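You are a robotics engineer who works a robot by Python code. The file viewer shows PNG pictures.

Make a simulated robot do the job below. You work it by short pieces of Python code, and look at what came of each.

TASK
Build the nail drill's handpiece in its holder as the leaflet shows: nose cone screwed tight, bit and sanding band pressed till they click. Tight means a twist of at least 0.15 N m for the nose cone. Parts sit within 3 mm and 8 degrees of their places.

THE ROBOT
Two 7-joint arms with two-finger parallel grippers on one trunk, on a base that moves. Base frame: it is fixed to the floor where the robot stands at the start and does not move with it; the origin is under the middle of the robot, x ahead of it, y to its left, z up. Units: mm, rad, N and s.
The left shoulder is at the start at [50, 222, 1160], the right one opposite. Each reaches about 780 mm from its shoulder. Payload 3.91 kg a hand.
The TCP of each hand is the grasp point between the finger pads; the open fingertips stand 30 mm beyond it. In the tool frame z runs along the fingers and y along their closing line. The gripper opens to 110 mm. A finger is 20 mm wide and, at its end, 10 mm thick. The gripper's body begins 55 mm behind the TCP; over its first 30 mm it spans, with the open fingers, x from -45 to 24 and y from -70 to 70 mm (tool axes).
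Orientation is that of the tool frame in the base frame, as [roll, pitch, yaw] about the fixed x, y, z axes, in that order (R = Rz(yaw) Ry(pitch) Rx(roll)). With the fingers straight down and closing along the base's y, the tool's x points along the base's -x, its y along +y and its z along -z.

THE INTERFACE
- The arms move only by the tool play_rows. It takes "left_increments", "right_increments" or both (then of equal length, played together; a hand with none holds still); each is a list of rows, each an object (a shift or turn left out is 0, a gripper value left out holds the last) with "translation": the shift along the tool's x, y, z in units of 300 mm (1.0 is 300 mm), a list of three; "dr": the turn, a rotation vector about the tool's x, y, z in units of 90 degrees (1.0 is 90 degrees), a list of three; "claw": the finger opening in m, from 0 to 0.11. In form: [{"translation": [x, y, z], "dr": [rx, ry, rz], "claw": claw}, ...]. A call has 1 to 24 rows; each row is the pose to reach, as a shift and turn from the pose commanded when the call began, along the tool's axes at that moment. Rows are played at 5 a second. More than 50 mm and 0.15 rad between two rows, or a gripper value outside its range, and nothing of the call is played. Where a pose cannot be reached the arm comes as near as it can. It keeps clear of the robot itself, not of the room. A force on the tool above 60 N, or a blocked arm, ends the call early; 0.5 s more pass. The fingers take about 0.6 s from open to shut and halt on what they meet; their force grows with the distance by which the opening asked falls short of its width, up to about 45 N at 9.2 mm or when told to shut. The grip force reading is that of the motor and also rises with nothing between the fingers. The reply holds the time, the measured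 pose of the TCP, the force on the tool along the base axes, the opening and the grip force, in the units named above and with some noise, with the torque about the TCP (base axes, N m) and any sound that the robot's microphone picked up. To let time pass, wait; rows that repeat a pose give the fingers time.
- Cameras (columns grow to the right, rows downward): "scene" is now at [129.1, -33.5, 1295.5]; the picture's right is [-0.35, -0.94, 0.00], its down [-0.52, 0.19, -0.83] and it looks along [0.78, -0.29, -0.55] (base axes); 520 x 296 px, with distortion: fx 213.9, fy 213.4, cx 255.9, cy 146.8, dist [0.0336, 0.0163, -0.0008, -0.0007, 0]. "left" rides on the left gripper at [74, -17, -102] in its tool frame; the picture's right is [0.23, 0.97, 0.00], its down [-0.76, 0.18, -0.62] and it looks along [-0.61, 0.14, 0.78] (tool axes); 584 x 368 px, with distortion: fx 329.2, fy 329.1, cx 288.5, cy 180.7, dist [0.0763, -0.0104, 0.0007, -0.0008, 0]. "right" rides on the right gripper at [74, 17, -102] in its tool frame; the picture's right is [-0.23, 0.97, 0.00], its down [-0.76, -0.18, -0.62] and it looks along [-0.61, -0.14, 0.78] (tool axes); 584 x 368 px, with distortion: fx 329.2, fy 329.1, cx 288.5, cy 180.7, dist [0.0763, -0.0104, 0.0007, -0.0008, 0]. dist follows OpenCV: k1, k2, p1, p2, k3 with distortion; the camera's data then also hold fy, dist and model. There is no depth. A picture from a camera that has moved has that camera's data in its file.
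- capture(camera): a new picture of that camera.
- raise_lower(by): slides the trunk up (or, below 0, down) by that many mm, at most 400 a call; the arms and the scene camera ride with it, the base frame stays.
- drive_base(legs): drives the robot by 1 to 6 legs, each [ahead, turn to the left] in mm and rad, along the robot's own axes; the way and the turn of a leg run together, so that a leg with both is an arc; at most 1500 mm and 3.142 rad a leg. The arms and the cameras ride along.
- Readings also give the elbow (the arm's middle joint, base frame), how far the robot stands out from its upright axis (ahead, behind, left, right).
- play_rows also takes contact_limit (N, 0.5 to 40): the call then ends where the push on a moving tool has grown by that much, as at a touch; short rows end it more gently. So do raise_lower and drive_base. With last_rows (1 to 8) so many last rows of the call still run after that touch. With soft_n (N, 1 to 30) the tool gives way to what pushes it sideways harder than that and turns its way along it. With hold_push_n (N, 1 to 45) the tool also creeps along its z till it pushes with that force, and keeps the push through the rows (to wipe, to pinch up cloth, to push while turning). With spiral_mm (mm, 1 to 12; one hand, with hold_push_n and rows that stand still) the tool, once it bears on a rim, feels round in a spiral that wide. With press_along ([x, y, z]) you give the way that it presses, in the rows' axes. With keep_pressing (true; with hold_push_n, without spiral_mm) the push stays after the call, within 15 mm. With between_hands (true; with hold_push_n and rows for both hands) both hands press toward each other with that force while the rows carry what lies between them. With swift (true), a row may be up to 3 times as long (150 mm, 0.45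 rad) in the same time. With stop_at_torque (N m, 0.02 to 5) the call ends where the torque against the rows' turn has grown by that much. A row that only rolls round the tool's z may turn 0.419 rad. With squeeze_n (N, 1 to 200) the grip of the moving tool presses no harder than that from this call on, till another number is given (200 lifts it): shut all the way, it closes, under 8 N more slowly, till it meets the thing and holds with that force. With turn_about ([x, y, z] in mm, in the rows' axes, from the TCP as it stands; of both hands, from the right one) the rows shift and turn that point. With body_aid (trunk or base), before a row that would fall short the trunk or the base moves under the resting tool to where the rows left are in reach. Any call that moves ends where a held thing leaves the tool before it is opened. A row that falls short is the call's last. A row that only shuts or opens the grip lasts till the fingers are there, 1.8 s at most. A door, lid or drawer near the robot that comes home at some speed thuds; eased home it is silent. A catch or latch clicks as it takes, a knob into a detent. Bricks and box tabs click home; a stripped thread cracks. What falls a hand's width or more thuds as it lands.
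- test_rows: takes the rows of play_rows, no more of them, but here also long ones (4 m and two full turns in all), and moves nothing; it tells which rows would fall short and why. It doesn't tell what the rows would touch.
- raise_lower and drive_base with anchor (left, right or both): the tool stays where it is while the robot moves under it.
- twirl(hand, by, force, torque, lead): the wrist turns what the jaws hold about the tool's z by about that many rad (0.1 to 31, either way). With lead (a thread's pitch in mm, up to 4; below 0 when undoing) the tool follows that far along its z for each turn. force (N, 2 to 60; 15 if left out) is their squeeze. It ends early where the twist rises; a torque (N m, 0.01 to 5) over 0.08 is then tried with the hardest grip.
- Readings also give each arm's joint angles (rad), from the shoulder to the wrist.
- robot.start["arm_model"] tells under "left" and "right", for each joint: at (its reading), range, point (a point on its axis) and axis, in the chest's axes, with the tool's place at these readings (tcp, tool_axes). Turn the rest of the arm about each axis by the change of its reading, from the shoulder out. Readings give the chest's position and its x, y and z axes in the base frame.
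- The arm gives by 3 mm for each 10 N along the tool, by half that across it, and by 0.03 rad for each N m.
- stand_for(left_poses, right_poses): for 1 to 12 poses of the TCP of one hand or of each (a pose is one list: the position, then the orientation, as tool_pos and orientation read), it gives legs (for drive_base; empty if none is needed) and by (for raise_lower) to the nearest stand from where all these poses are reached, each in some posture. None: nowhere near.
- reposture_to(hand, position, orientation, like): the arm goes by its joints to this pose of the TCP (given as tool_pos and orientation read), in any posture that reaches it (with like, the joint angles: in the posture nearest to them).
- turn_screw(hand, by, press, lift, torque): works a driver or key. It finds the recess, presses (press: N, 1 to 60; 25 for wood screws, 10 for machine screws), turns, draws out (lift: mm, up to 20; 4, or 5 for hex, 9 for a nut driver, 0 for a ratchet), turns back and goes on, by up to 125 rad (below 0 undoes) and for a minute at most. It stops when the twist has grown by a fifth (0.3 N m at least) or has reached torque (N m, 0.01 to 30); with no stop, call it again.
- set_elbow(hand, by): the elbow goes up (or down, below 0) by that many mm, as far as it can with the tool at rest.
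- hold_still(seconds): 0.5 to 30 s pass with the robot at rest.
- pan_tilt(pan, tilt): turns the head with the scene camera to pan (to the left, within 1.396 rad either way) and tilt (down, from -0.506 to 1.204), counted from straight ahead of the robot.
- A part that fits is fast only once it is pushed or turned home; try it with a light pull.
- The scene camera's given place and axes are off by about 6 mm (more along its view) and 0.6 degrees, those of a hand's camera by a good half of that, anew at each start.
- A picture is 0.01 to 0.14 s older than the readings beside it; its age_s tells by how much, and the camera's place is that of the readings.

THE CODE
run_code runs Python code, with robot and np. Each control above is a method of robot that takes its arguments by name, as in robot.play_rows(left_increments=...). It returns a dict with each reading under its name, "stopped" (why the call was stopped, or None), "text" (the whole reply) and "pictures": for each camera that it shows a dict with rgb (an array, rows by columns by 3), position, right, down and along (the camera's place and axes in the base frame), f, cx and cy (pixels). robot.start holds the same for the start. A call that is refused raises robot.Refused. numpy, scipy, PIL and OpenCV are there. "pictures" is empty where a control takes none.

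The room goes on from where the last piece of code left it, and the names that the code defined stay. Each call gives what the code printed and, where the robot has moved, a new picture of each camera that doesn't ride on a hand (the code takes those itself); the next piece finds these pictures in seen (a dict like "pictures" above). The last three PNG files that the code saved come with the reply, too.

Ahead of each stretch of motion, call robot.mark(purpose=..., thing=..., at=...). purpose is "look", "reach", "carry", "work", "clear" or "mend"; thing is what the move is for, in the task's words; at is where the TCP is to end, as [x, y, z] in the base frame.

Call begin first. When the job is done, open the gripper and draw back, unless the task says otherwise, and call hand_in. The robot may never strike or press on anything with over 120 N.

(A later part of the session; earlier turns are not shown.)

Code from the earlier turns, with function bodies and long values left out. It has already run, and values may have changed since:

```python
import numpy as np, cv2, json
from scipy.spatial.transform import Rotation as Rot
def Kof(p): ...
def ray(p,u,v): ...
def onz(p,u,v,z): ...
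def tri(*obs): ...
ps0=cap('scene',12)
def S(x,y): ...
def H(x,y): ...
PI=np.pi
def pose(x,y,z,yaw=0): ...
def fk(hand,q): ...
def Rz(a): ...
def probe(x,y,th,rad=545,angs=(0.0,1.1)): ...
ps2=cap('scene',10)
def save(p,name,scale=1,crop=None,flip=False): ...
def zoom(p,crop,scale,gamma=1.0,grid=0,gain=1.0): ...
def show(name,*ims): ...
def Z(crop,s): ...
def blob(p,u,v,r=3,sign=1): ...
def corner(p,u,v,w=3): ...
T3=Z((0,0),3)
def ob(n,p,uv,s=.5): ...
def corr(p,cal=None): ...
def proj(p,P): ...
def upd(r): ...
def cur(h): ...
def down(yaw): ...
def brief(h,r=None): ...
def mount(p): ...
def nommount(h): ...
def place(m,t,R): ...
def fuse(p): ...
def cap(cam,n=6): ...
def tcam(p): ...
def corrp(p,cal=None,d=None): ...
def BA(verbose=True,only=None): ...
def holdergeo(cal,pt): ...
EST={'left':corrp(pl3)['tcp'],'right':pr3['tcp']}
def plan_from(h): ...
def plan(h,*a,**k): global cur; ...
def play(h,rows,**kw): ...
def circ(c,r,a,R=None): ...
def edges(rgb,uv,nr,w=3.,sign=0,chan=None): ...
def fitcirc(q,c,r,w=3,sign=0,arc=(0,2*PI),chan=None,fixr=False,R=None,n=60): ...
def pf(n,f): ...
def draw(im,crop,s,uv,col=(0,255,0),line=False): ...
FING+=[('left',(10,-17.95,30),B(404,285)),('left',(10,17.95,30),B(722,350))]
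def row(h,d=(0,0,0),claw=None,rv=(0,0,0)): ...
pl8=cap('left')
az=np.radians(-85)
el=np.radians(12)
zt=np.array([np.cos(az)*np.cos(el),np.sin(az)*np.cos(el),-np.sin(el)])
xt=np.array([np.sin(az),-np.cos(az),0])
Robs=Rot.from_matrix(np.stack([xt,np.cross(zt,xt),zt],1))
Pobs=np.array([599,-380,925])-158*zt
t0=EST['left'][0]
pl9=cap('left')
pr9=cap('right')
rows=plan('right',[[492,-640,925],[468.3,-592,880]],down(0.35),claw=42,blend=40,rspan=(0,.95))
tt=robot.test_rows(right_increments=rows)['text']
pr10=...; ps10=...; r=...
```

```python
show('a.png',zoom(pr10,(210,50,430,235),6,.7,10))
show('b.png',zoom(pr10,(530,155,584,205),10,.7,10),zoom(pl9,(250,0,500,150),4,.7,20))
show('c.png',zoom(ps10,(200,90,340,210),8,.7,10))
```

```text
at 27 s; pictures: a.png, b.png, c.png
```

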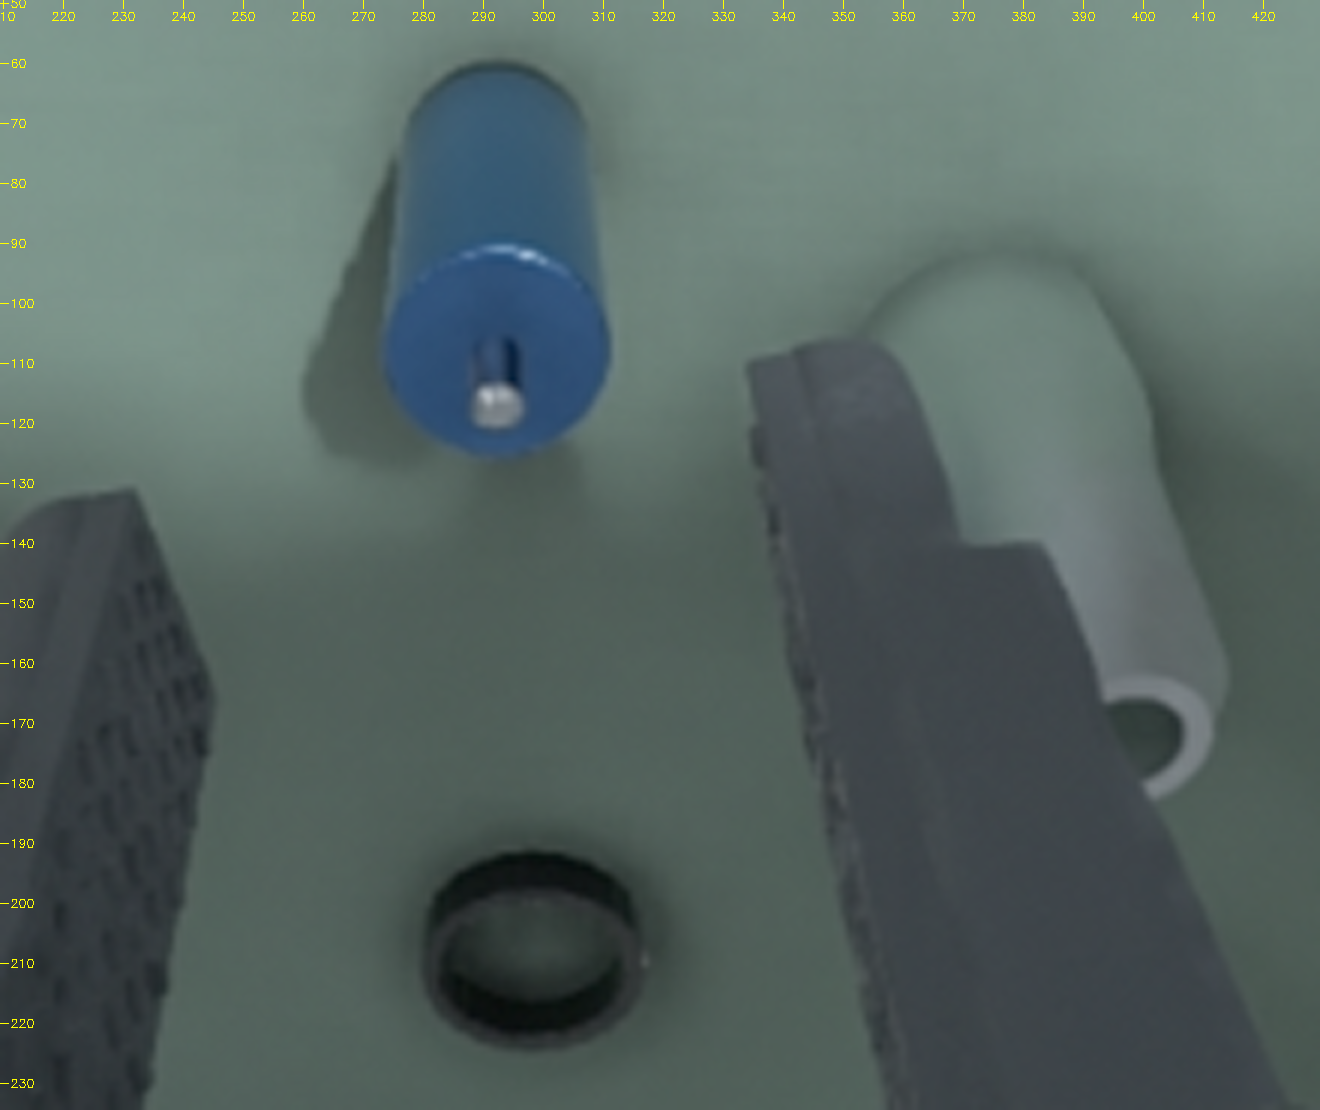

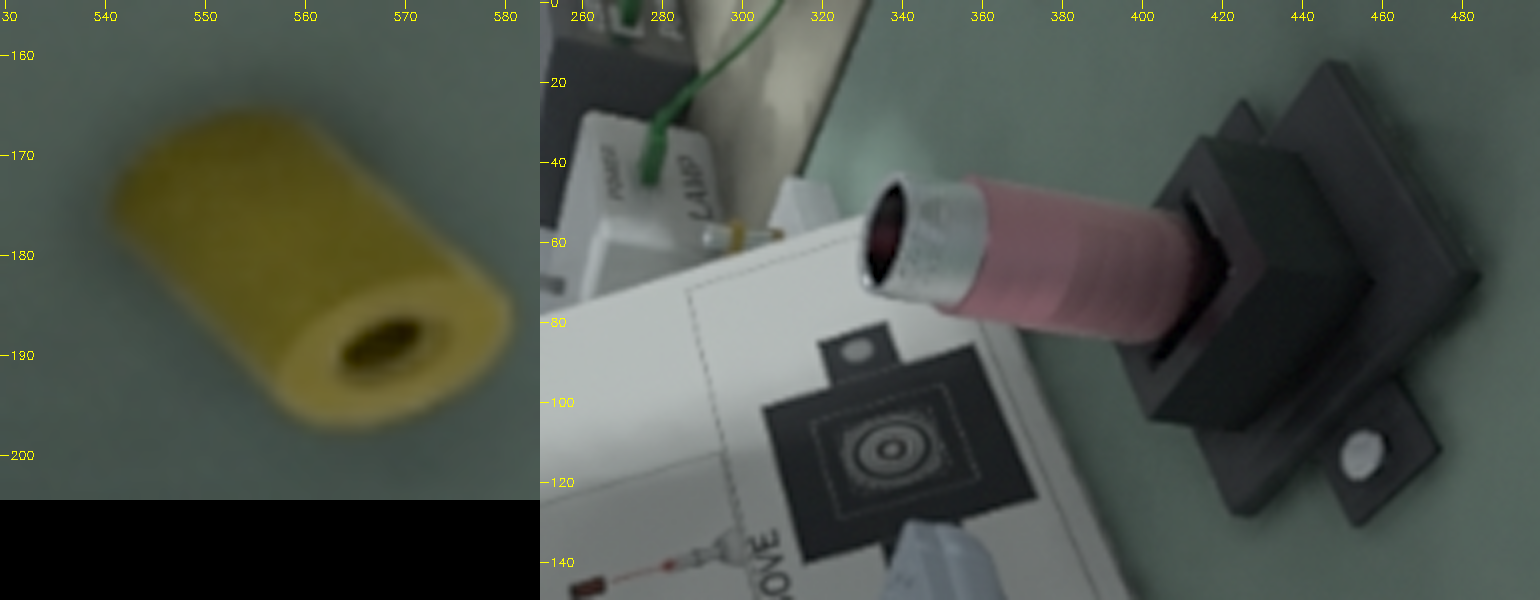

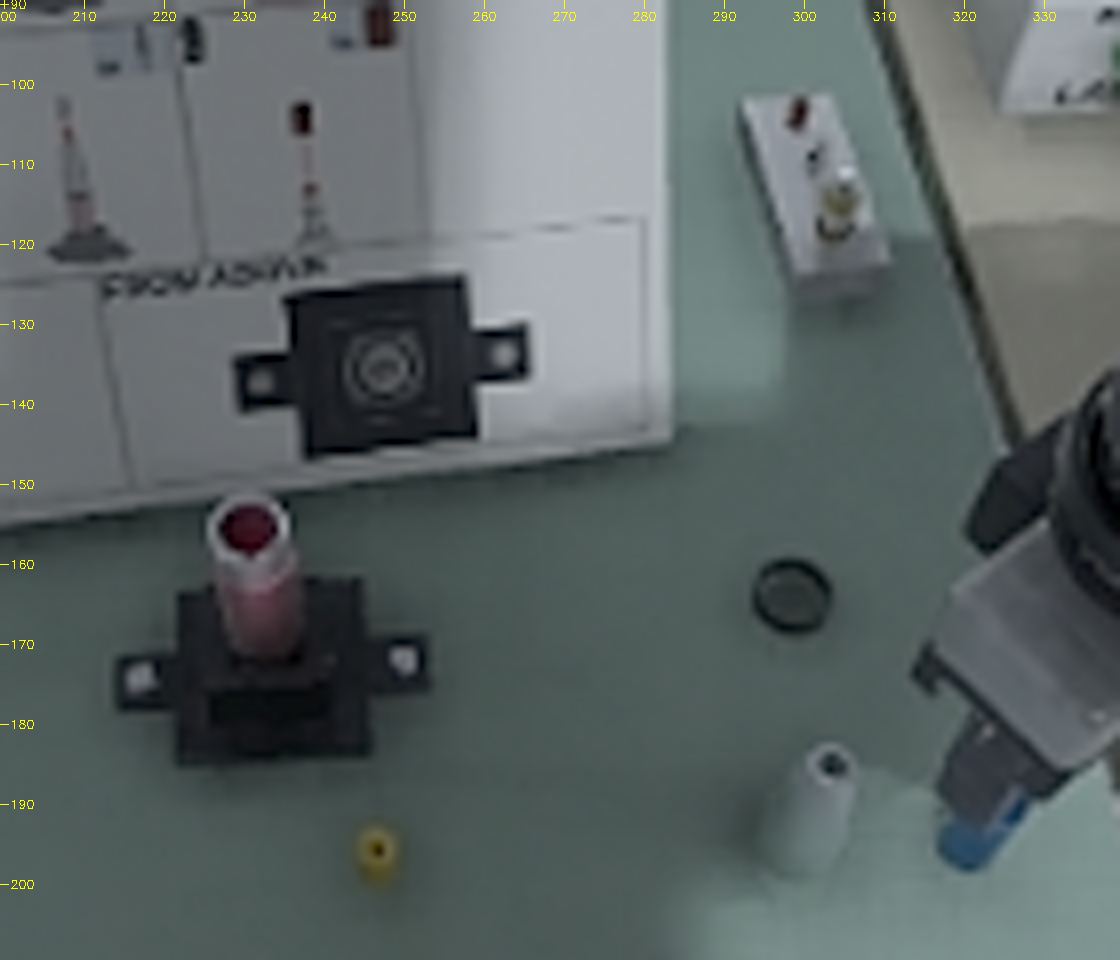

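```python
A=Z((210,50),6);B=Z((530,155),10);C=Z((250,0),4);D=Z((200,90),8)
ob('mot',pr10,A(497,406),.4);ob('ring',pr10,A(533,951),.5);ob('yel',pr10,B(392,350),.5);ob('cone',pr10,A(1130,740),1.)
FING+=[('right',(10,-21.2,30),A(136,486)),('right',(-10,-21.2,30),A(218,690)),('right',(10,21.2,30),A(746,362))]
ob('sL',pl9,blob(pl9,*C(1362-540,455),8),.3);ob('sp',pl9,C(708-540,237),.7);ob('hFR',pl9,C(1203-540,136),.7);ob('hBL',pl9,C(1149-540,417),.7);ob('hFL',pl9,C(1268-540,274),.8)
ob('neck',pl9,C(886-540,234),.4);ob('neck',ps10,D(248,528),.4)
ob('fb',pl9,blob(pl9,*C(857-540,349),6),.3);ob('fb',ps10,blob(ps10,*D(505,354),2.5),.3);ob('fb',ps2,blob(ps2,*T3(791,357),2.5),.3);ob('fb',ps0,blob(ps0,*S(682,467),2.2),.4)
ob('sL',ps10,blob(ps10,*D(140,677)),.3);ob('sR',ps10,blob(ps10,*D(404,660)),.3);ob('yel',ps10,D(377,850));ob('cone',ps10,D(832,765));ob('ring',ps10,D(792,596));ob('sp',ps10,D(846,175),.7);ob('fa',ps10,blob(ps10,*D(261,383),2.5),.3)
_=BA(only=['mot','ring','yel','cone','sp','neck','sL','sR','bF','band','bit'])
q=corrp(pr10);print(q['tcp'][0],q['tcp'][1].as_euler('xyz'))
for z in (821,823,825): pf('mtop',fitcirc(q,onz(q,*A(497,351),z),9.5,arc=(-1.7,2.1)))
for z in (780,782): pf('mbot',fitcirc(q,onz(q,*A(497,155),z),9.5,arc=(PI-1,PI+1.3),sign=1,fixr=True))
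```

```text
scene [  2.6   5.2 -15.5] [-0.5   0.54  0.35] +- [1.7 2.1 1.2] [0.2  0.15 0.11]
left [ 0.7 -1.6 -8.3] [-0.06  0.08  0.  ] +- [0.3 0.5 0.5] [0.12 0.1  0.08]
right [ 1.4 -3.9  2.8] [ 0.04 -0.21 -0.11] +- [0.3 0.5 0.6] [0.1  0.11 0.08]
fg [-0.36  1.05  0.08] [0.09 0.17 0.62] [[0.5, -0.8], [-0.9, 0.3], [-0.3, -0.6], [0.0, -0.1], [-0.3, 2.3], [0.7, 0.2], [0.5, -0.3], [0.1, 0.1], [-0.1, -0.4], [-0.2, 0.1], [0.6, -0.1], [-0.3, -0.3], [-0.0, 0.4], [0.3, 0.1], [0.2, 0.8], [-0.7, -0.3]]
bF [ 542.4 -225.   781.4] [0.6 0.4 1. ] [('r', -0.0, -0.1), ('l', 0.3, -0.1), ('s', -0.1, -0.1), ('s', -0.4, 0.2), ('l', -0.1, -0.1), ('l', -0.4, 0.2)]
band [ 783.  -662.   812.7] [3.8 0.9 3.5] [('r', -0.0, -0.0), ('s', -0.0, -0.1)]
bit [ 754.3 -656.9  819.4] [3.4 0.9 3.3] [('r', 0.0, 0.0), ('s', 0.0, 0.2)]
cone [ 483.9 -535.6  846.9] [0.7 0.5 1. ] [('s', -0.0, 0.1), ('r', -0.0, -0.1), ('s', -0.1, -0.1), ('r', -0.0, 0.2), ('s', 0.1, 0.1)]
mot [ 466.7 -590.3  833.5] [0.7 0.5 1.3] [('s', -0.2, -0.1), ('r', 0.1, 0.5), ('s', -0.2, -0.0), ('r', -0.0, -0.1)]
neck [ 598.8 -380.3  882.8] [0.8 1.2 0.8] [('l', 0.0, -0.0), ('s', -0.0, -0.1)]
ring [ 572.6 -572.3  783.7] [0.8 0.5 1.1] [('s', 0.0, -0.1), ('r', 0.1, -0.1), ('s', -0.0, 0.3), ('r', 0.1, -0.1), ('r', -0.1, 0.1), ('s', 0.1, -0.0)]
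sL [ 609.3 -334.1  785.5] [0.5 0.3 0.6] [('s', -0.1, -0.1), ('r', -0.1, -0.1), ('s', -0.2, -0.5), ('l', 0.1, -0.2), ('l', 0.0, 0.1), ('l', -0.0, -0.1), ('l', 0.0, -0.1), ('s', 0.1, -0.0)]
sR [ 588.8 -426.3  785.5] [0.5 0.4 0.6] [('s', 0.1, -0.2), ('r', -0.2, 0.0), ('s', -0.1, -0.2), ('r', 0.1, 0.0), ('l', -0.0, -0.1), ('l', 0.0, 0.1), ('l', 0.0, -0.2), ('s', -0.2, -0.0)]
sp [ 723.3 -651.7  832.1] [1.3 0.8 1.3] [('r', 0.0, 0.1), ('s', -0.0, -0.1), ('s', 0.0, -0.2), ('l', 0.5, -0.2), ('s', -0.0, -0.1)]
yel [ 517.5 -396.6  798.4] [0.7 0.6 0.9] [('s', 0.2, 0.2), ('r', 0.1, 0.2), ('s', 0.1, 0.4), ('r', -0.0, -0.0), ('s', -0.1, -0.2)]
[ 468.8019132  -592.23820537  880.99405565] [-3.13464329 -0.00146898 -2.79361942]
mtop [ 468.15 -590.18  821.  ] r 9.85 uv [292.3 108.2] rms 0.18
mtop [ 467.18 -590.3   823.  ] r 9.72 uv [292.3 108.2] rms 0.17
mtop [ 466.2  -590.42  825.  ] r 9.6 uv [292.3 108.2] rms 0.18
mbot [ 466.74 -590.48  780.  ] r 9.5 uv [292.3  75.5] rms 0.0
mbot [ 466.09 -590.54  782.  ] r 9.5 uv [292.3  75.7] rms 0.01
at 27 s; pictures: none, as the robot has not moved
```

```python
EST['right']=(corrp(pr10)['tcp'][0],EST['right'][1])
rows=plan('right',[[466.7,-590.5,866],[466.6,-590.4,844]],claw=30,step=25)
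r=play('right',rows)
pr11=cap('right');q=corrp(pr11)
f=fitcirc(q,[466.6,-590.4,824],9.65,arc=(-1.7,2.1),w=5);pf('mtop',f);print(q['tcp'][0],q['tcp'][1].inv().apply(f['c']-q['tcp'][0]))
show('a.png',draw(zoom(pr11,(210,60,380,220),6,.7,10),(210,60),6,f['pts']))
```

```text
t 27.7 stop None pos [466.7, -591.1, 844.2] ori [3.139, 0.004, -2.794] F [0.2, -0.4, -0.3] T [-0.01, -0.03, 0.01] gap 29.9 grip 0.1 q [0.372, 1.271, -1.15, 2.311, -2.325, 1.258, -2.328]
  >> ["right joints allow a turn about the tool's z of: [6.283, -0.698]"]
  meas-est [ 0.1 -0.7  0.2] [ 0.0038 -0.0029 -0.0024]
mtop [ 468.7  -589.63  824.  ] r 9.35 uv [287.6 154.2] rms 0.17
[ 467.42470019 -590.15996216  844.02946999] [-1.30775791  0.03763769 20.03459477]
at 28 s; pictures: scene, a.png
```

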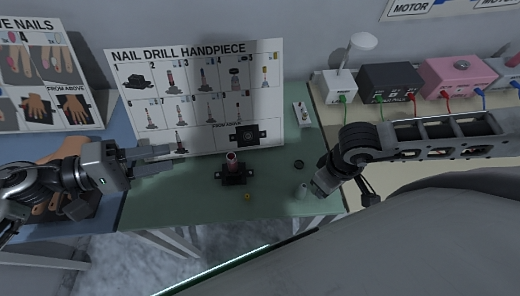

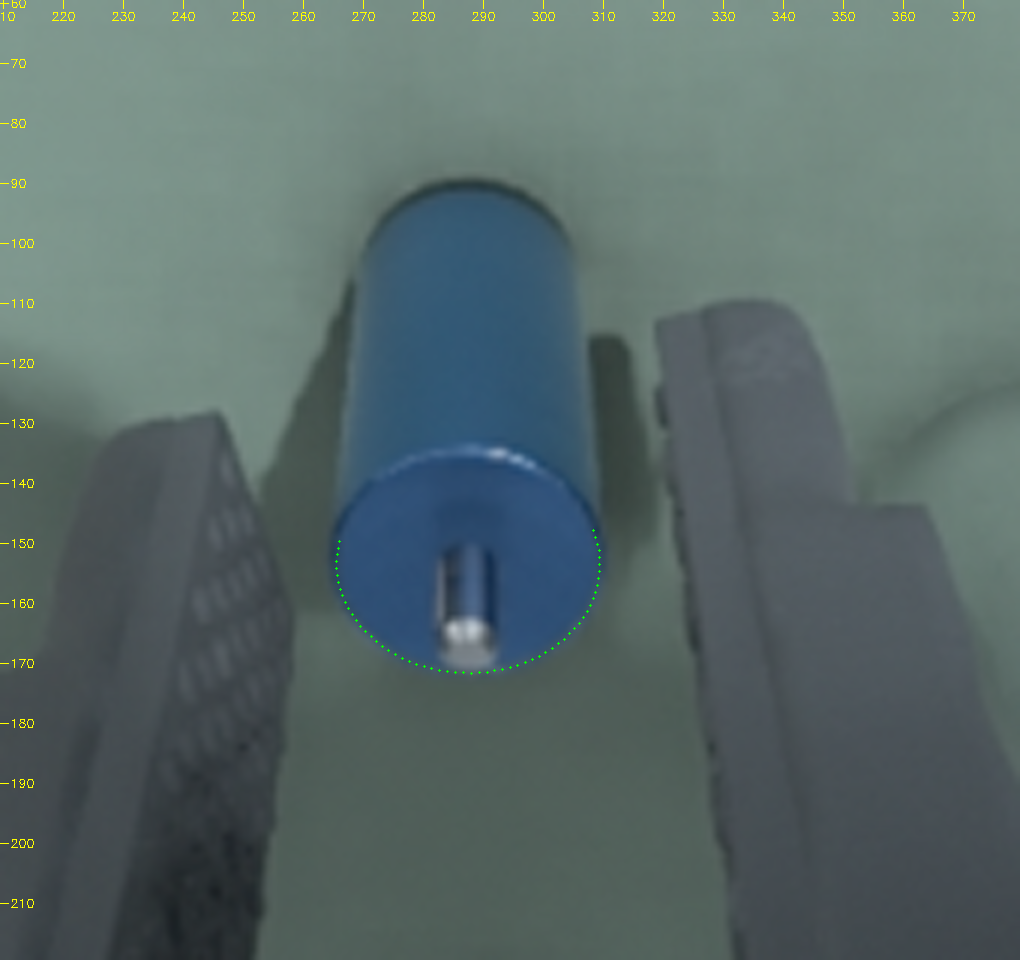

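```python
r=play('right',[row('right',claw=0)],squeeze_n=25)
pr12=cap('right')
AX=np.array([599.0,-380.2]);YH=0.55
if 17<r['right_finger_gap']<22:
    t0=EST['right'][0]
    rows=plan('right',[t0+[0,0,25],[530,-570,935],[*(AX-[8,25]),968],[*AX,954]],down(YH),rspan=(.1,.9),blend=20)
    tt=robot.test_rows(right_increments=rows)['text'];print(len(rows),tt)
    if 'every row' in tt:
        robot.mark(purpose='carry',thing='motor into the handpiece body',at=[*AX,915])
        r=play('right',rows)
        pr13=cap('right');pl13=cap('left')
        def lz(p,z,s=8,hw=45,hh=60,g=.7):
            u,v=proj(LC,[*AX,z])[0];crop=(int(u-hh),max(0,int(v-hw)),int(u+hh),int(v+hw));return zoom(p,crop,s,g,10),crop
        LC=corrp(pl9)
        im,crop=lz(pl13,905);print(crop)
        show('a.png',zoom(pr13,(220,30,360,190),6,.7,10));show('b.png',im)
```

```text
t 28.8 stop None pos [466.6, -591.1, 844.3] ori [3.139, 0.004, -2.794] F [0.1, 0.4, -0.1] T [0.0, 0.0, 0.01] gap 17.9 grip 22.1 q [0.372, 1.272, -1.15, 2.313, -2.327, 1.258, -2.327]
  >> ['left_mean force: [0.16, 0.08, 0.05]', 'right_mean force: [-0.12, -0.09, 0.05]', "right joints allow a turn about the tool's z of: [6.283, -0.698]"]
  meas-est [-0.  -0.7  0.3] [ 0.0038 -0.0029 -0.0024]
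10 every row is in reach
t 31.3 stop None pos [597.4, -382.1, 954.5] ori [-3.14, 0.003, -2.595] F [0.6, 0.3, -0.2] T [-0.01, -0.02, 0.01] gap 18.0 grip 22.0 q [1.093, 0.485, -1.314, 1.902, -1.967, 1.719, -2.285]
  >> ["right joints allow a turn about the tool's z of: [5.411, -0.698]"]
  meas-est [-1.6 -1.9  0.5] [ 0.0002 -0.0034 -0.0034]
(250, 9, 370, 99)
at 31 s; pictures: scene, a.png, b.png
```

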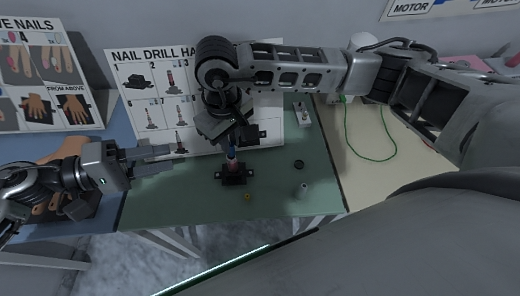

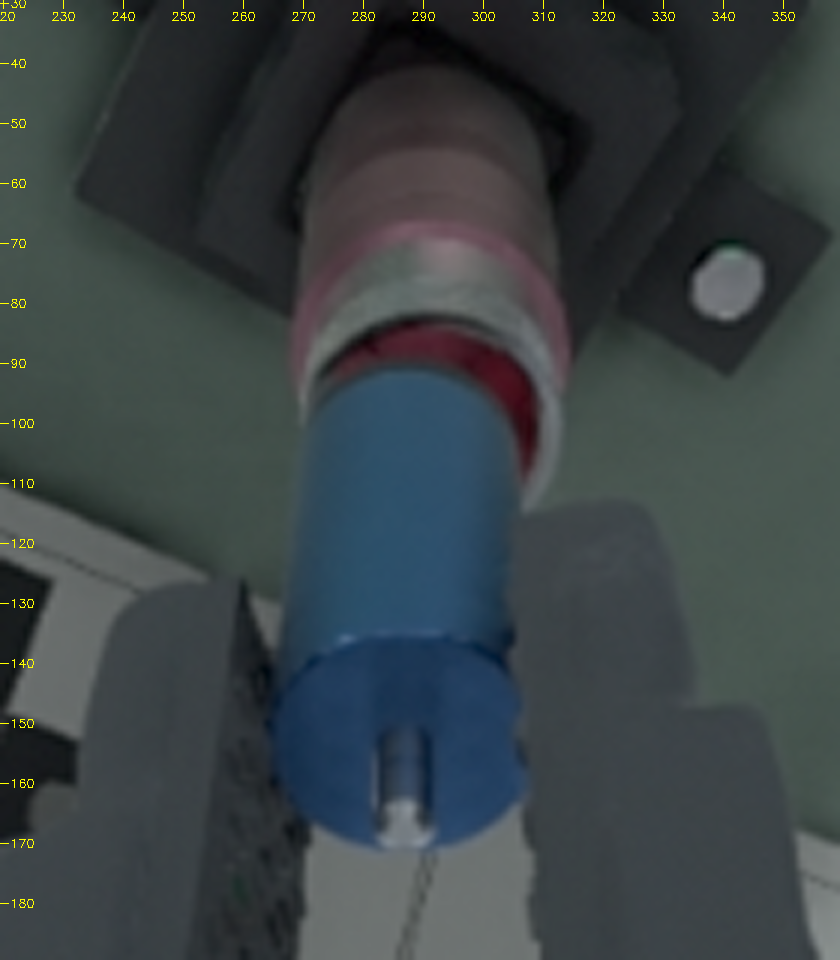

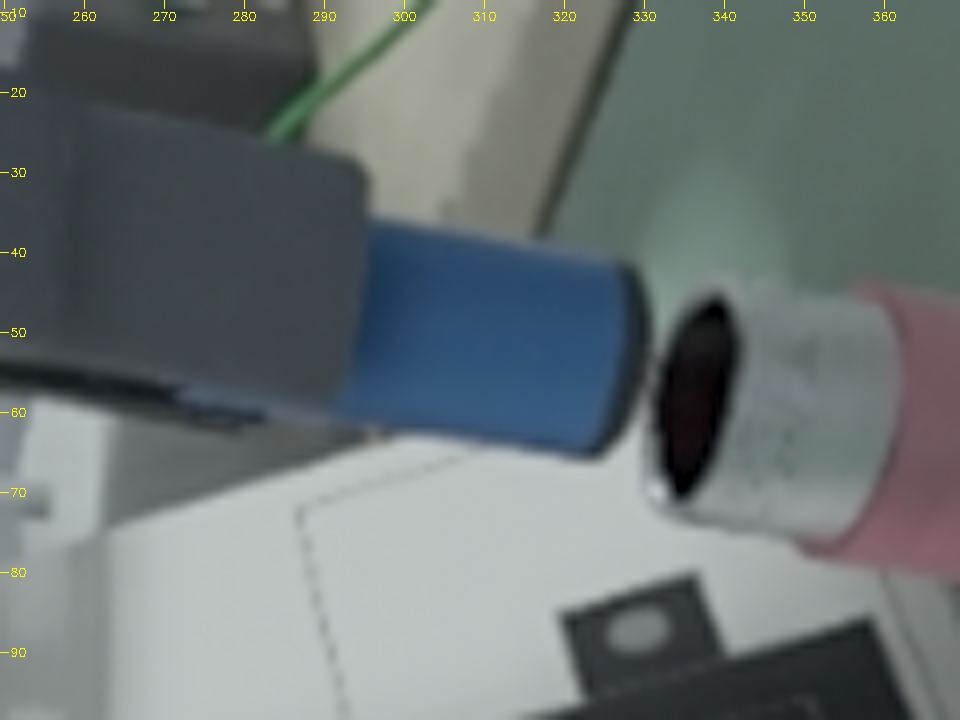

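```python
def wi(q,p): q=dict(q);q['rgb']=p['rgb'];return q
def sil(q,xy,z0,z1,r,w=3,n=14,r1=None,**kw):
    xy=np.array(xy,float);v=xy-q['position'][:2];v/=np.linalg.norm(v);nn=np.array([-v[1],v[0]])
    zs=np.linspace(z0,z1,n);rs=np.linspace(r,r if r1 is None else r1,n);out=[];E=[];off=[0,0]
    for ww in (w,1.3):
        out=[];E=[]
        for k,sg in enumerate((1,-1)):
            P_=np.c_[xy+np.outer(sg*rs+off[k],nn),zs];uv=proj(q,P_);du=proj(q,P_+np.r_[sg*nn,0])-uv;sc=np.linalg.norm(du,axis=1);nr=du/sc[:,None]
            e,m=edges(q['rgb'],uv,nr,ww,**kw);d=((e-uv)*nr).sum(1)/sc*sg+off[k];out.append(d);E.append(e)
        off=[np.median(o) for o in out]
    c=(off[0]+off[1])/2
    return dict(n=nn,c=nn@xy+c,off=c,r=r+(off[0]-off[1])/2,sd=[float(np.median(abs(o-np.median(o)))) for o in out],e=np.vstack(E),slope=np.polyfit(zs,(out[0]+out[1])/2,1)[0])
def axis2(a,b,name=''):
    xy=np.linalg.solve([a['n'],b['n']],[a['c'],b['c']]);print(name,xy.round(2),'r',round(a['r'],2),round(b['r'],2),'sd',np.round(a['sd']+b['sd'],2),'slope',round(a.get('slope',0),3),round(b.get('slope',0),3));return xy
def lat(q,f):
    v=f['c'][:2]-q['position'][:2];v/=np.linalg.norm(v);nn=np.array([-v[1],v[0]]);return dict(n=nn,c=nn@f['c'][:2],r=f['r'],sd=[f['rms']],e=f['e'])
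ob('sL',pr13,blob(pr13,340.7,76.5,9),.3)
qr=corrp(pr13);fn=fitcirc(qr,onz(qr,291.3,99.5,882.6),11.5,arc=(YH+1.2,YH+4.5),sign=-1,w=1.5);pf('neck outer',fn)
fi=fitcirc(qr,onz(qr,291.3,99.5,882.6),9.9,arc=(YH+1.,YH+3.9),sign=1,w=2);pf('neck inner',fi)
ql=wi(LC,pl13);fl=fitcirc(ql,[*AX,882.6],9.9,sign=1);pf('neck L',fl)
nk=axis2(lat(qr,fi),lat(ql,fl),'neck')
b1=sil(qr,AX,835,865,13,chan=[-1,1,0]);b2=sil(ql,AX,835,865,13,chan=[-1,1,0]);axis2(b1,b2,'barrel')
m1=sil(qr,[598,-382],894,905,9.6,chan=[1,0,-1]);m2=sil(ql,[598,-382],894,915,9.6,chan=[1,0,-1]);mo=axis2(m1,m2,'motor')
print(nk-mo,qr['tcp'][0])
im=zoom(pr13,(220,30,360,190),6,.7,10)
for o in (fi,b1,m1): draw(im,(220,30),6,o['e'])
im2,crop=lz(pl13,895)
for o in (fl,b2,m2): draw(im2,crop,8,o['e'])
show('a.png',im,im2)
```

```text
neck outer [ 595.93 -380.65  882.6 ] r 11.82 uv [291.   97.1] rms 0.2
neck inner [ 597.7  -380.37  882.6 ] r 10.53 uv [290.5 100.2] rms 0.21
neck L [ 598.85 -380.14  882.6 ] r 9.69 uv [336.4  58.3] rms 0.21
neck [ 598.8  -380.01] r 10.53 9.69 sd [0.21 0.21] slope 0 0
barrel [ 598.83 -379.56] r 13.4 13.31 sd [0.48 0.54 0.08 0.15] slope 0.001 -0.005
motor [ 597.57 -382.34] r 9.0 9.07 sd [0.41 0.05 0.08 0.07] slope -0.047 0.009
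[1.22884913 2.32707967] [ 597.23281412 -382.13563824  954.55128599]
at 31 s; pictures: a.png
```

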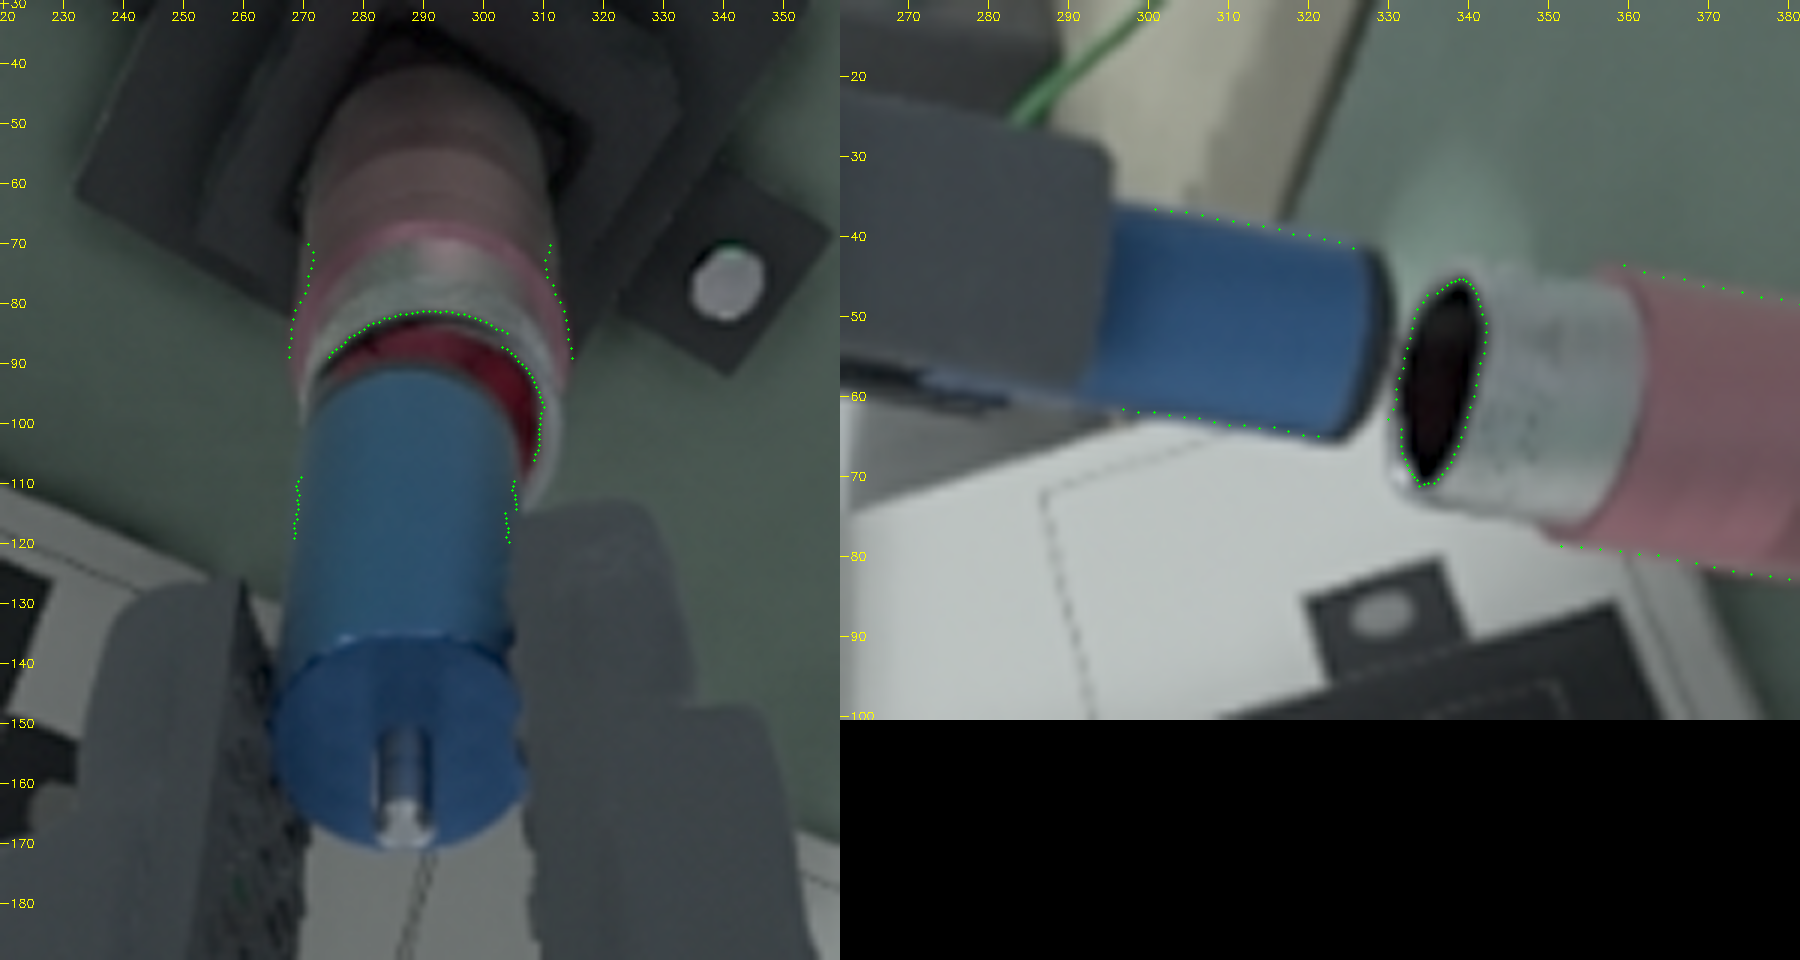

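```python
d=np.array([1.25,2.3,0])
rows=[row('right',d+[0,0,-z]) for z in (2,5,8,11,15,20,25,30,34,37,39,41,43)]
r=play('right',rows,contact_limit=6)
pr14=cap('right');pl14=cap('left')
im,crop=lz(pl14,890)
show('a.png',zoom(pr14,(220,60,360,200),6,.7,10),im)
```

```text
t 34.6 stop stopped in row 13 (right hand): the force on the tool changed by as much as was asked; the commanded pose now lies on the row's line, as far along as the tool got pos [600.2, -378.6, 914.0] ori [-3.14, 0.003, -2.595] F [-0.2, 0.3, 0.8] T [-0.02, 0.03, -0.05] gap 18.0 grip 21.8 q [1.04, 0.469, -1.372, 1.833, -2.042, 1.635, -2.314]
  >> ["right joints allow a turn about the tool's z of: [5.585, -0.698]", "stopped in row 13 (right hand): the force on the tool changed by as much as was asked; the commanded pose now lies on the row's line, as far along as the tool got"]
  meas-est [0. 0. 0.] [0. 0. 0.]
at 35 s; pictures: scene, a.png
```

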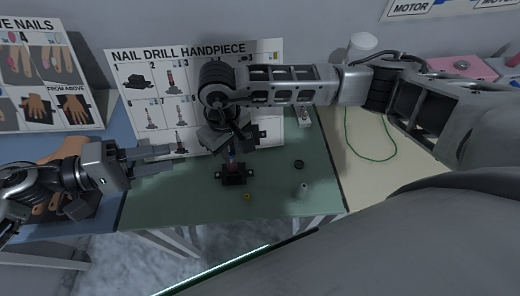

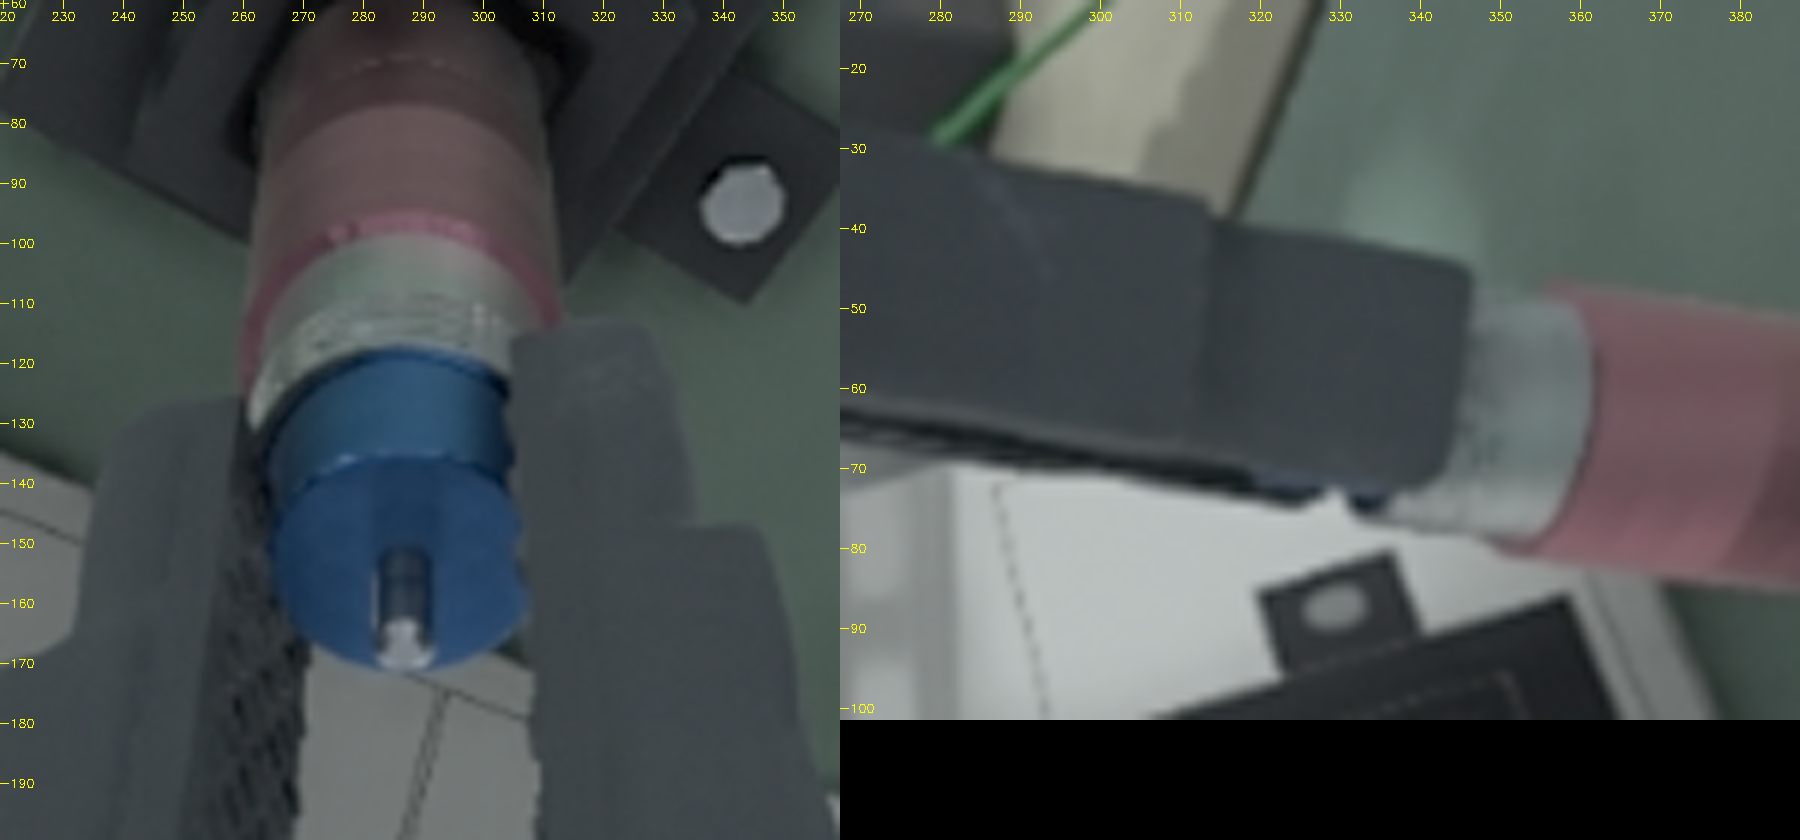

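```python
EST['right']=(pr14['tcp'][0],down(YH));t0=EST['right'][0]
robot.mark(purpose='clear',thing='motor',at=[*AX,955])
r=play('right',[row('right',(-.8,-.8,0),claw=34)])
pl15=cap('left');pr15=cap('right')
robot.mark(purpose='reach',thing='black ring',at=[572.6,-572.3,812.5])
t0=EST['right'][0]
rows=plan('right',[t0+[0,0,48],[590,-440,958],[572.6,-572.3,880],[572.6,-572.3,836]],down(0.3),claw=44,rspan=(.15,.8),blend=20)
tt=robot.test_rows(right_increments=rows)['text'];print(len(rows),tt)
if 'every row' in tt:
    r=play('right',rows)
    pr16=cap('right');pl16=cap('left')
    im,crop=lz(pl16,890);show('a.png',im,zoom(pr15,(220,60,360,200),5,.7,10))
    show('b.png',zoom(pr16,(0,0,584,368),2.5,.7,50))
```

```text
t 35.2 stop None pos [599.9, -378.4, 912.7] ori [-3.14, 0.001, -2.595] F [-0.5, 0.0, 0.0] T [0.02, -0.04, 0.01] gap 34.0 grip 0.1 q [1.038, 0.473, -1.372, 1.836, -2.042, 1.635, -2.314]
  >> ["right joints allow a turn about the tool's z of: [5.585, -0.698]"]
  meas-est [ 0.6  0.6 -1.1] [-0.0008 -0.0017 -0.0034]
9 every row is in reach
t 37.5 stop None pos [573.1, -573.2, 836.5] ori [3.141, 0.002, -2.842] F [-0.5, 0.0, -0.4] T [0.0, 0.0, 0.0] gap 43.8 grip 0.0 q [0.787, 1.059, -1.358, 1.969, -2.112, 1.281, -2.423]
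  >> ["right joints allow a turn about the tool's z of: [6.109, -0.524]"]
  meas-est [ 0.5 -0.9  0.5] [ 0.0012 -0.0017 -0.0004]
at 37 s; pictures: scene, a.png, b.png
```

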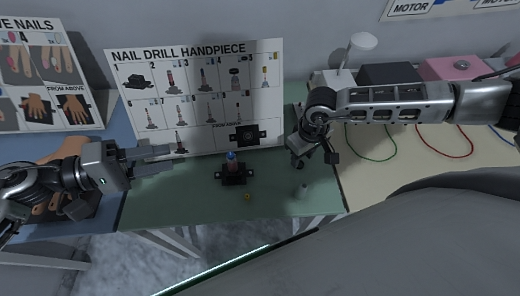

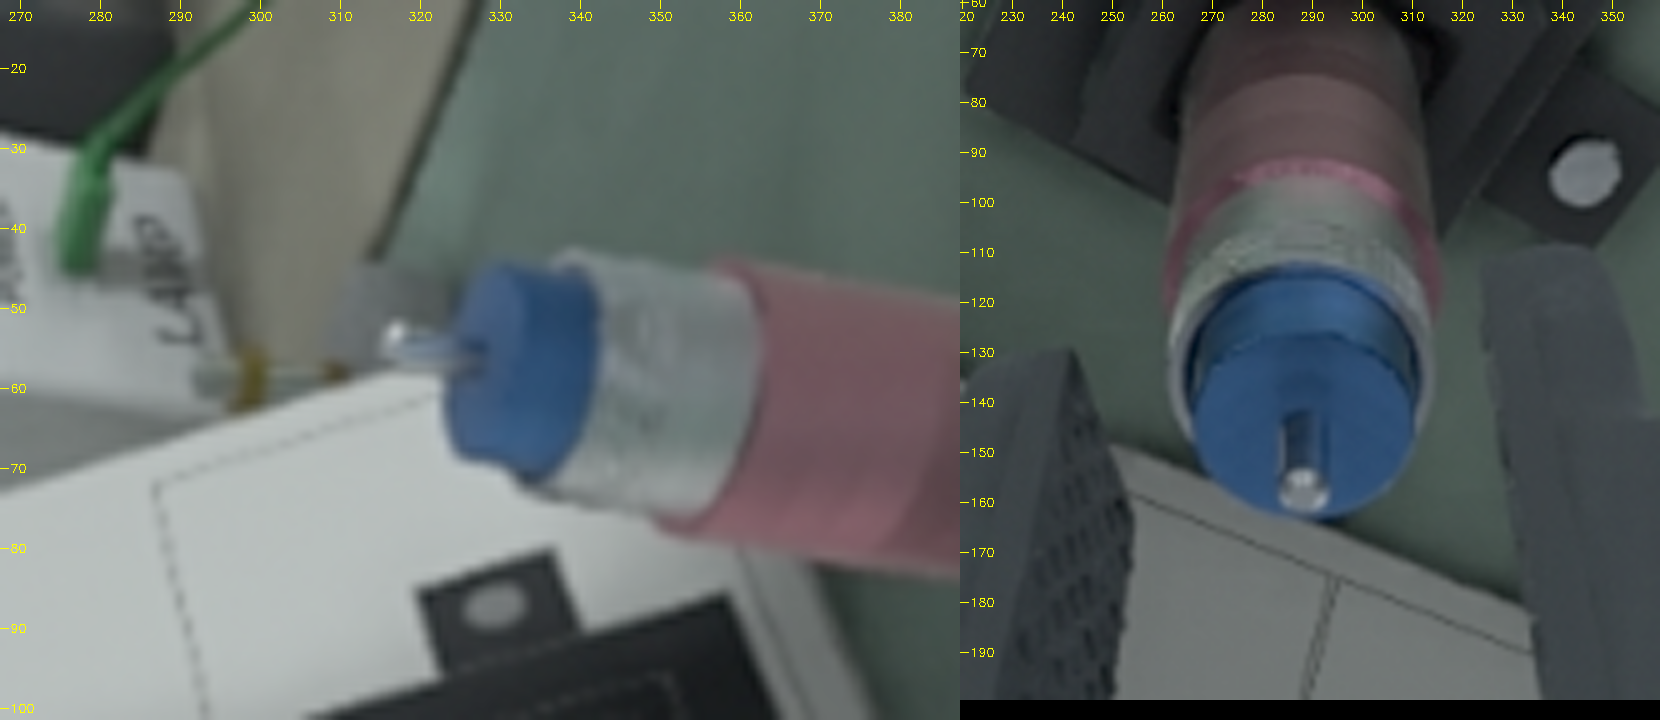

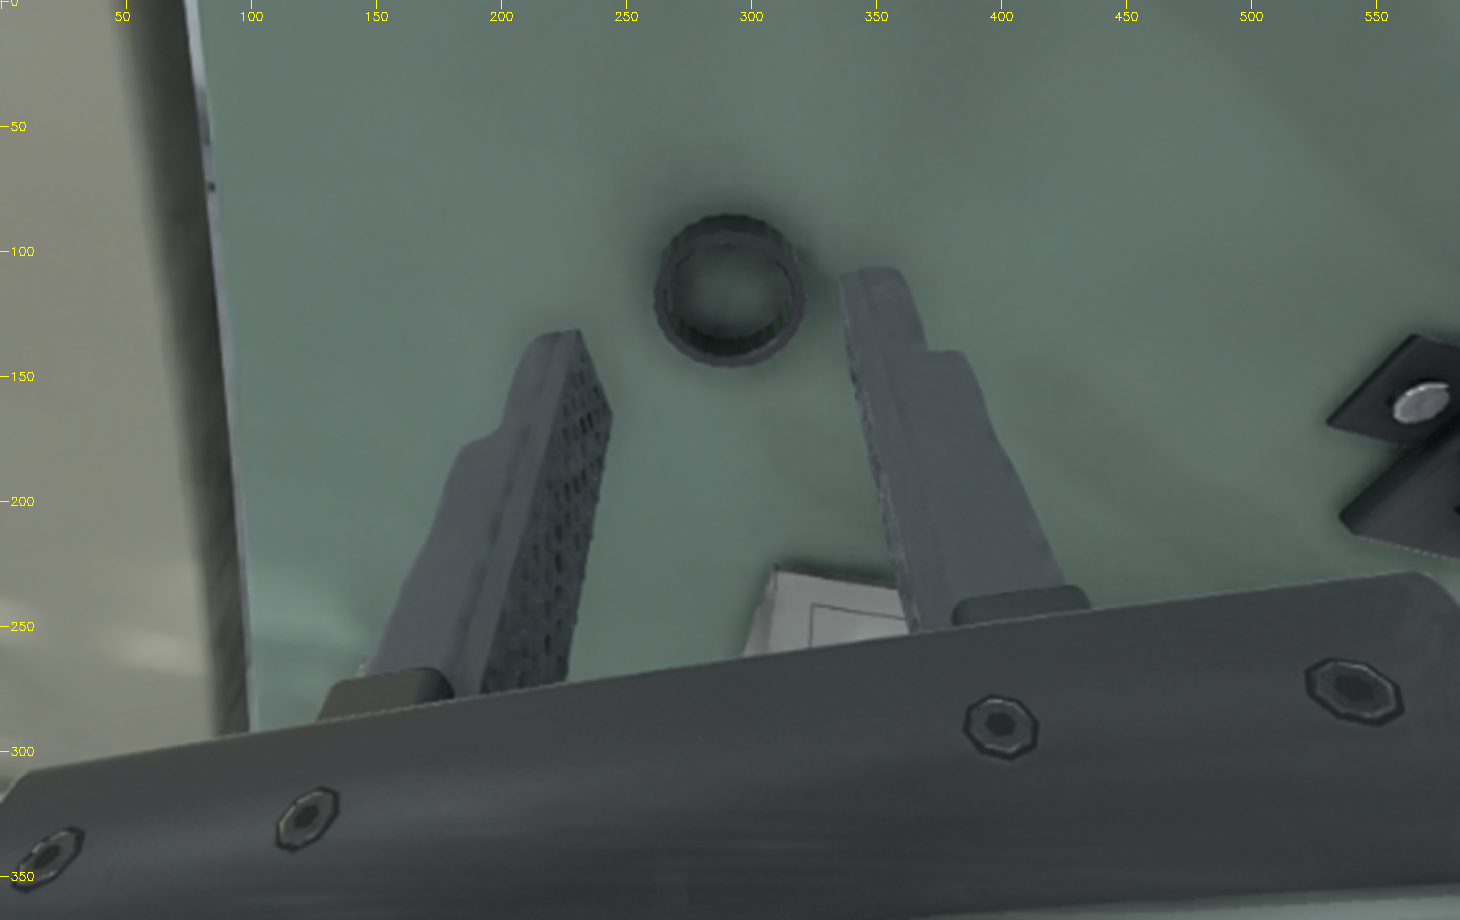

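```python
def zat(q,u,v,xy=None):
    xy=AX if xy is None else np.array(xy);o,d=ray(q,u,v);s=((xy-o[:2])@d[:2])/(d[:2]@d[:2]);return (o+s*d).round(1)
print('motor top',zat(LC,328.3,56.5),'tip',zat(LC,316.2,54.2))
ob('sR',pr16,blob(pr16,567.5,160.5,14),.5);ob('ring',pr16,(291.5,115.6),.7);ob('sL',pr15,blob(pr15,344.5,94,10),.3)
ob('shaft',pr15,(288.3,157.3),.4);ob('shaft',pl9,(316.3,54.2),.5)
_=BA(only=['ring','sR','shaft','bF','yel','cone','sp'])
LC=corrp(pl9);q=corrp(pr16);print(q['tcp'][0])
for z in (786,787,788):
    f=fitcirc(q,onz(q,291.5,119,z),15,arc=(.1-1.7,.1+1.7),sign=1);pf('ring top',f)
g=fitcirc(q,[572.6,-572.3,781.4],f['r'],arc=(PI-1,PI+1.2),sign=1,fixr=True);pf('ring bottom',g)
crop=(245,70,340,160);im=zoom(pr16,crop,10,.6,10);draw(im,crop,10,f['pts']);draw(im,crop,10,g['pts']);show('a.png',im)
show('b.png',np.rot90(zoom(pl9,(160,85,230,170),12,.8),3),zoom(ps10,(205,50,285,105),12,.8))
```

```text
motor top [ 598.6 -380.4  889.9] tip [ 598.4 -380.4  900.5]
scene [  2.6   5.4 -15.5] [-0.5   0.52  0.34] +- [1.7 2.1 1.2] [0.2  0.15 0.11]
left [ 0.6 -1.5 -8.6] [-0.02  0.13  0.01] +- [0.3 0.5 0.5] [0.12 0.1  0.07]
right [ 1.3 -4.   2.6] [ 0.04 -0.18 -0.12] +- [0.3 0.5 0.5] [0.09 0.11 0.08]
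fg [-0.34  1.13  0.16] [0.09 0.16 0.6 ] [[0.5, -0.8], [-0.9, 0.4], [-0.4, -0.5], [0.1, -0.1], [-0.2, 2.3], [0.5, 0.2], [0.4, -0.3], [0.2, -0.0], [-0.0, -0.5], [-0.2, 0.2], [0.6, -0.1], [-0.5, -0.3], [0.0, 0.4], [0.3, 0.0], [0.2, 0.8], [-0.5, -0.4]]
bF [ 542.  -224.8  781.7] [0.6 0.4 1. ] [('r', -0.1, -0.0), ('l', 0.3, -0.1), ('s', -0.1, -0.1), ('s', -0.4, 0.2), ('l', -0.0, -0.1), ('l', -0.4, 0.2)]
cone [ 483.8 -535.3  846.9] [0.7 0.5 1. ] [('s', -0.0, 0.1), ('r', -0.0, -0.1), ('s', -0.1, -0.1), ('r', -0.0, 0.1), ('s', 0.1, 0.0)]
ring [ 572.7 -571.7  783.7] [0.7 0.4 1.1] [('s', -0.1, -0.2), ('r', 0.2, -0.0), ('s', -0.1, 0.3), ('r', 0.2, 0.1), ('r', 0.1, 0.1), ('s', -0.0, -0.1), ('r', -0.6, -0.3)]
sR [ 588.5 -425.9  785.7] [0.4 0.4 0.6] [('s', 0.1, -0.2), ('r', -0.2, -0.0), ('s', -0.1, -0.2), ('r', 0.1, -0.1), ('l', -0.1, -0.1), ('l', 0.0, 0.1), ('l', 0.0, -0.2), ('s', -0.2, -0.0), ('r', 0.1, 0.3)]
shaft [ 597.8 -379.2  900.9] [0.5 0.4 0.6] [('r', 0.0, -0.0), ('l', -0.1, 0.0)]
sp [ 723.  -651.3  832.2] [1.2 0.7 1.3] [('r', 0.0, 0.0), ('s', 0.0, -0.1), ('s', 0.1, -0.2), ('l', 0.3, -0.1), ('s', 0.0, -0.2)]
yel [ 517.2 -396.2  798.6] [0.7 0.6 0.9] [('s', 0.2, 0.2), ('r', 0.2, 0.2), ('s', 0.1, 0.3), ('r', -0.0, -0.0), ('s', -0.1, -0.2)]
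[ 572.54124245 -573.59179937  837.16391683]
ring top [ 574.65 -571.36  786.  ] r 15.17 uv [291.3 121.1] rms 0.14
ring top [ 574.11 -571.4   787.  ] r 15.07 uv [291.3 121.1] rms 0.14
ring top [ 573.59 -571.45  788.  ] r 14.96 uv [291.3 121.1] rms 0.15
ring bottom [ 572.9  -571.49  781.4 ] r 14.96 uv [291.3 113.6] rms 0.18
at 37 s; pictures: a.png, b.png
```

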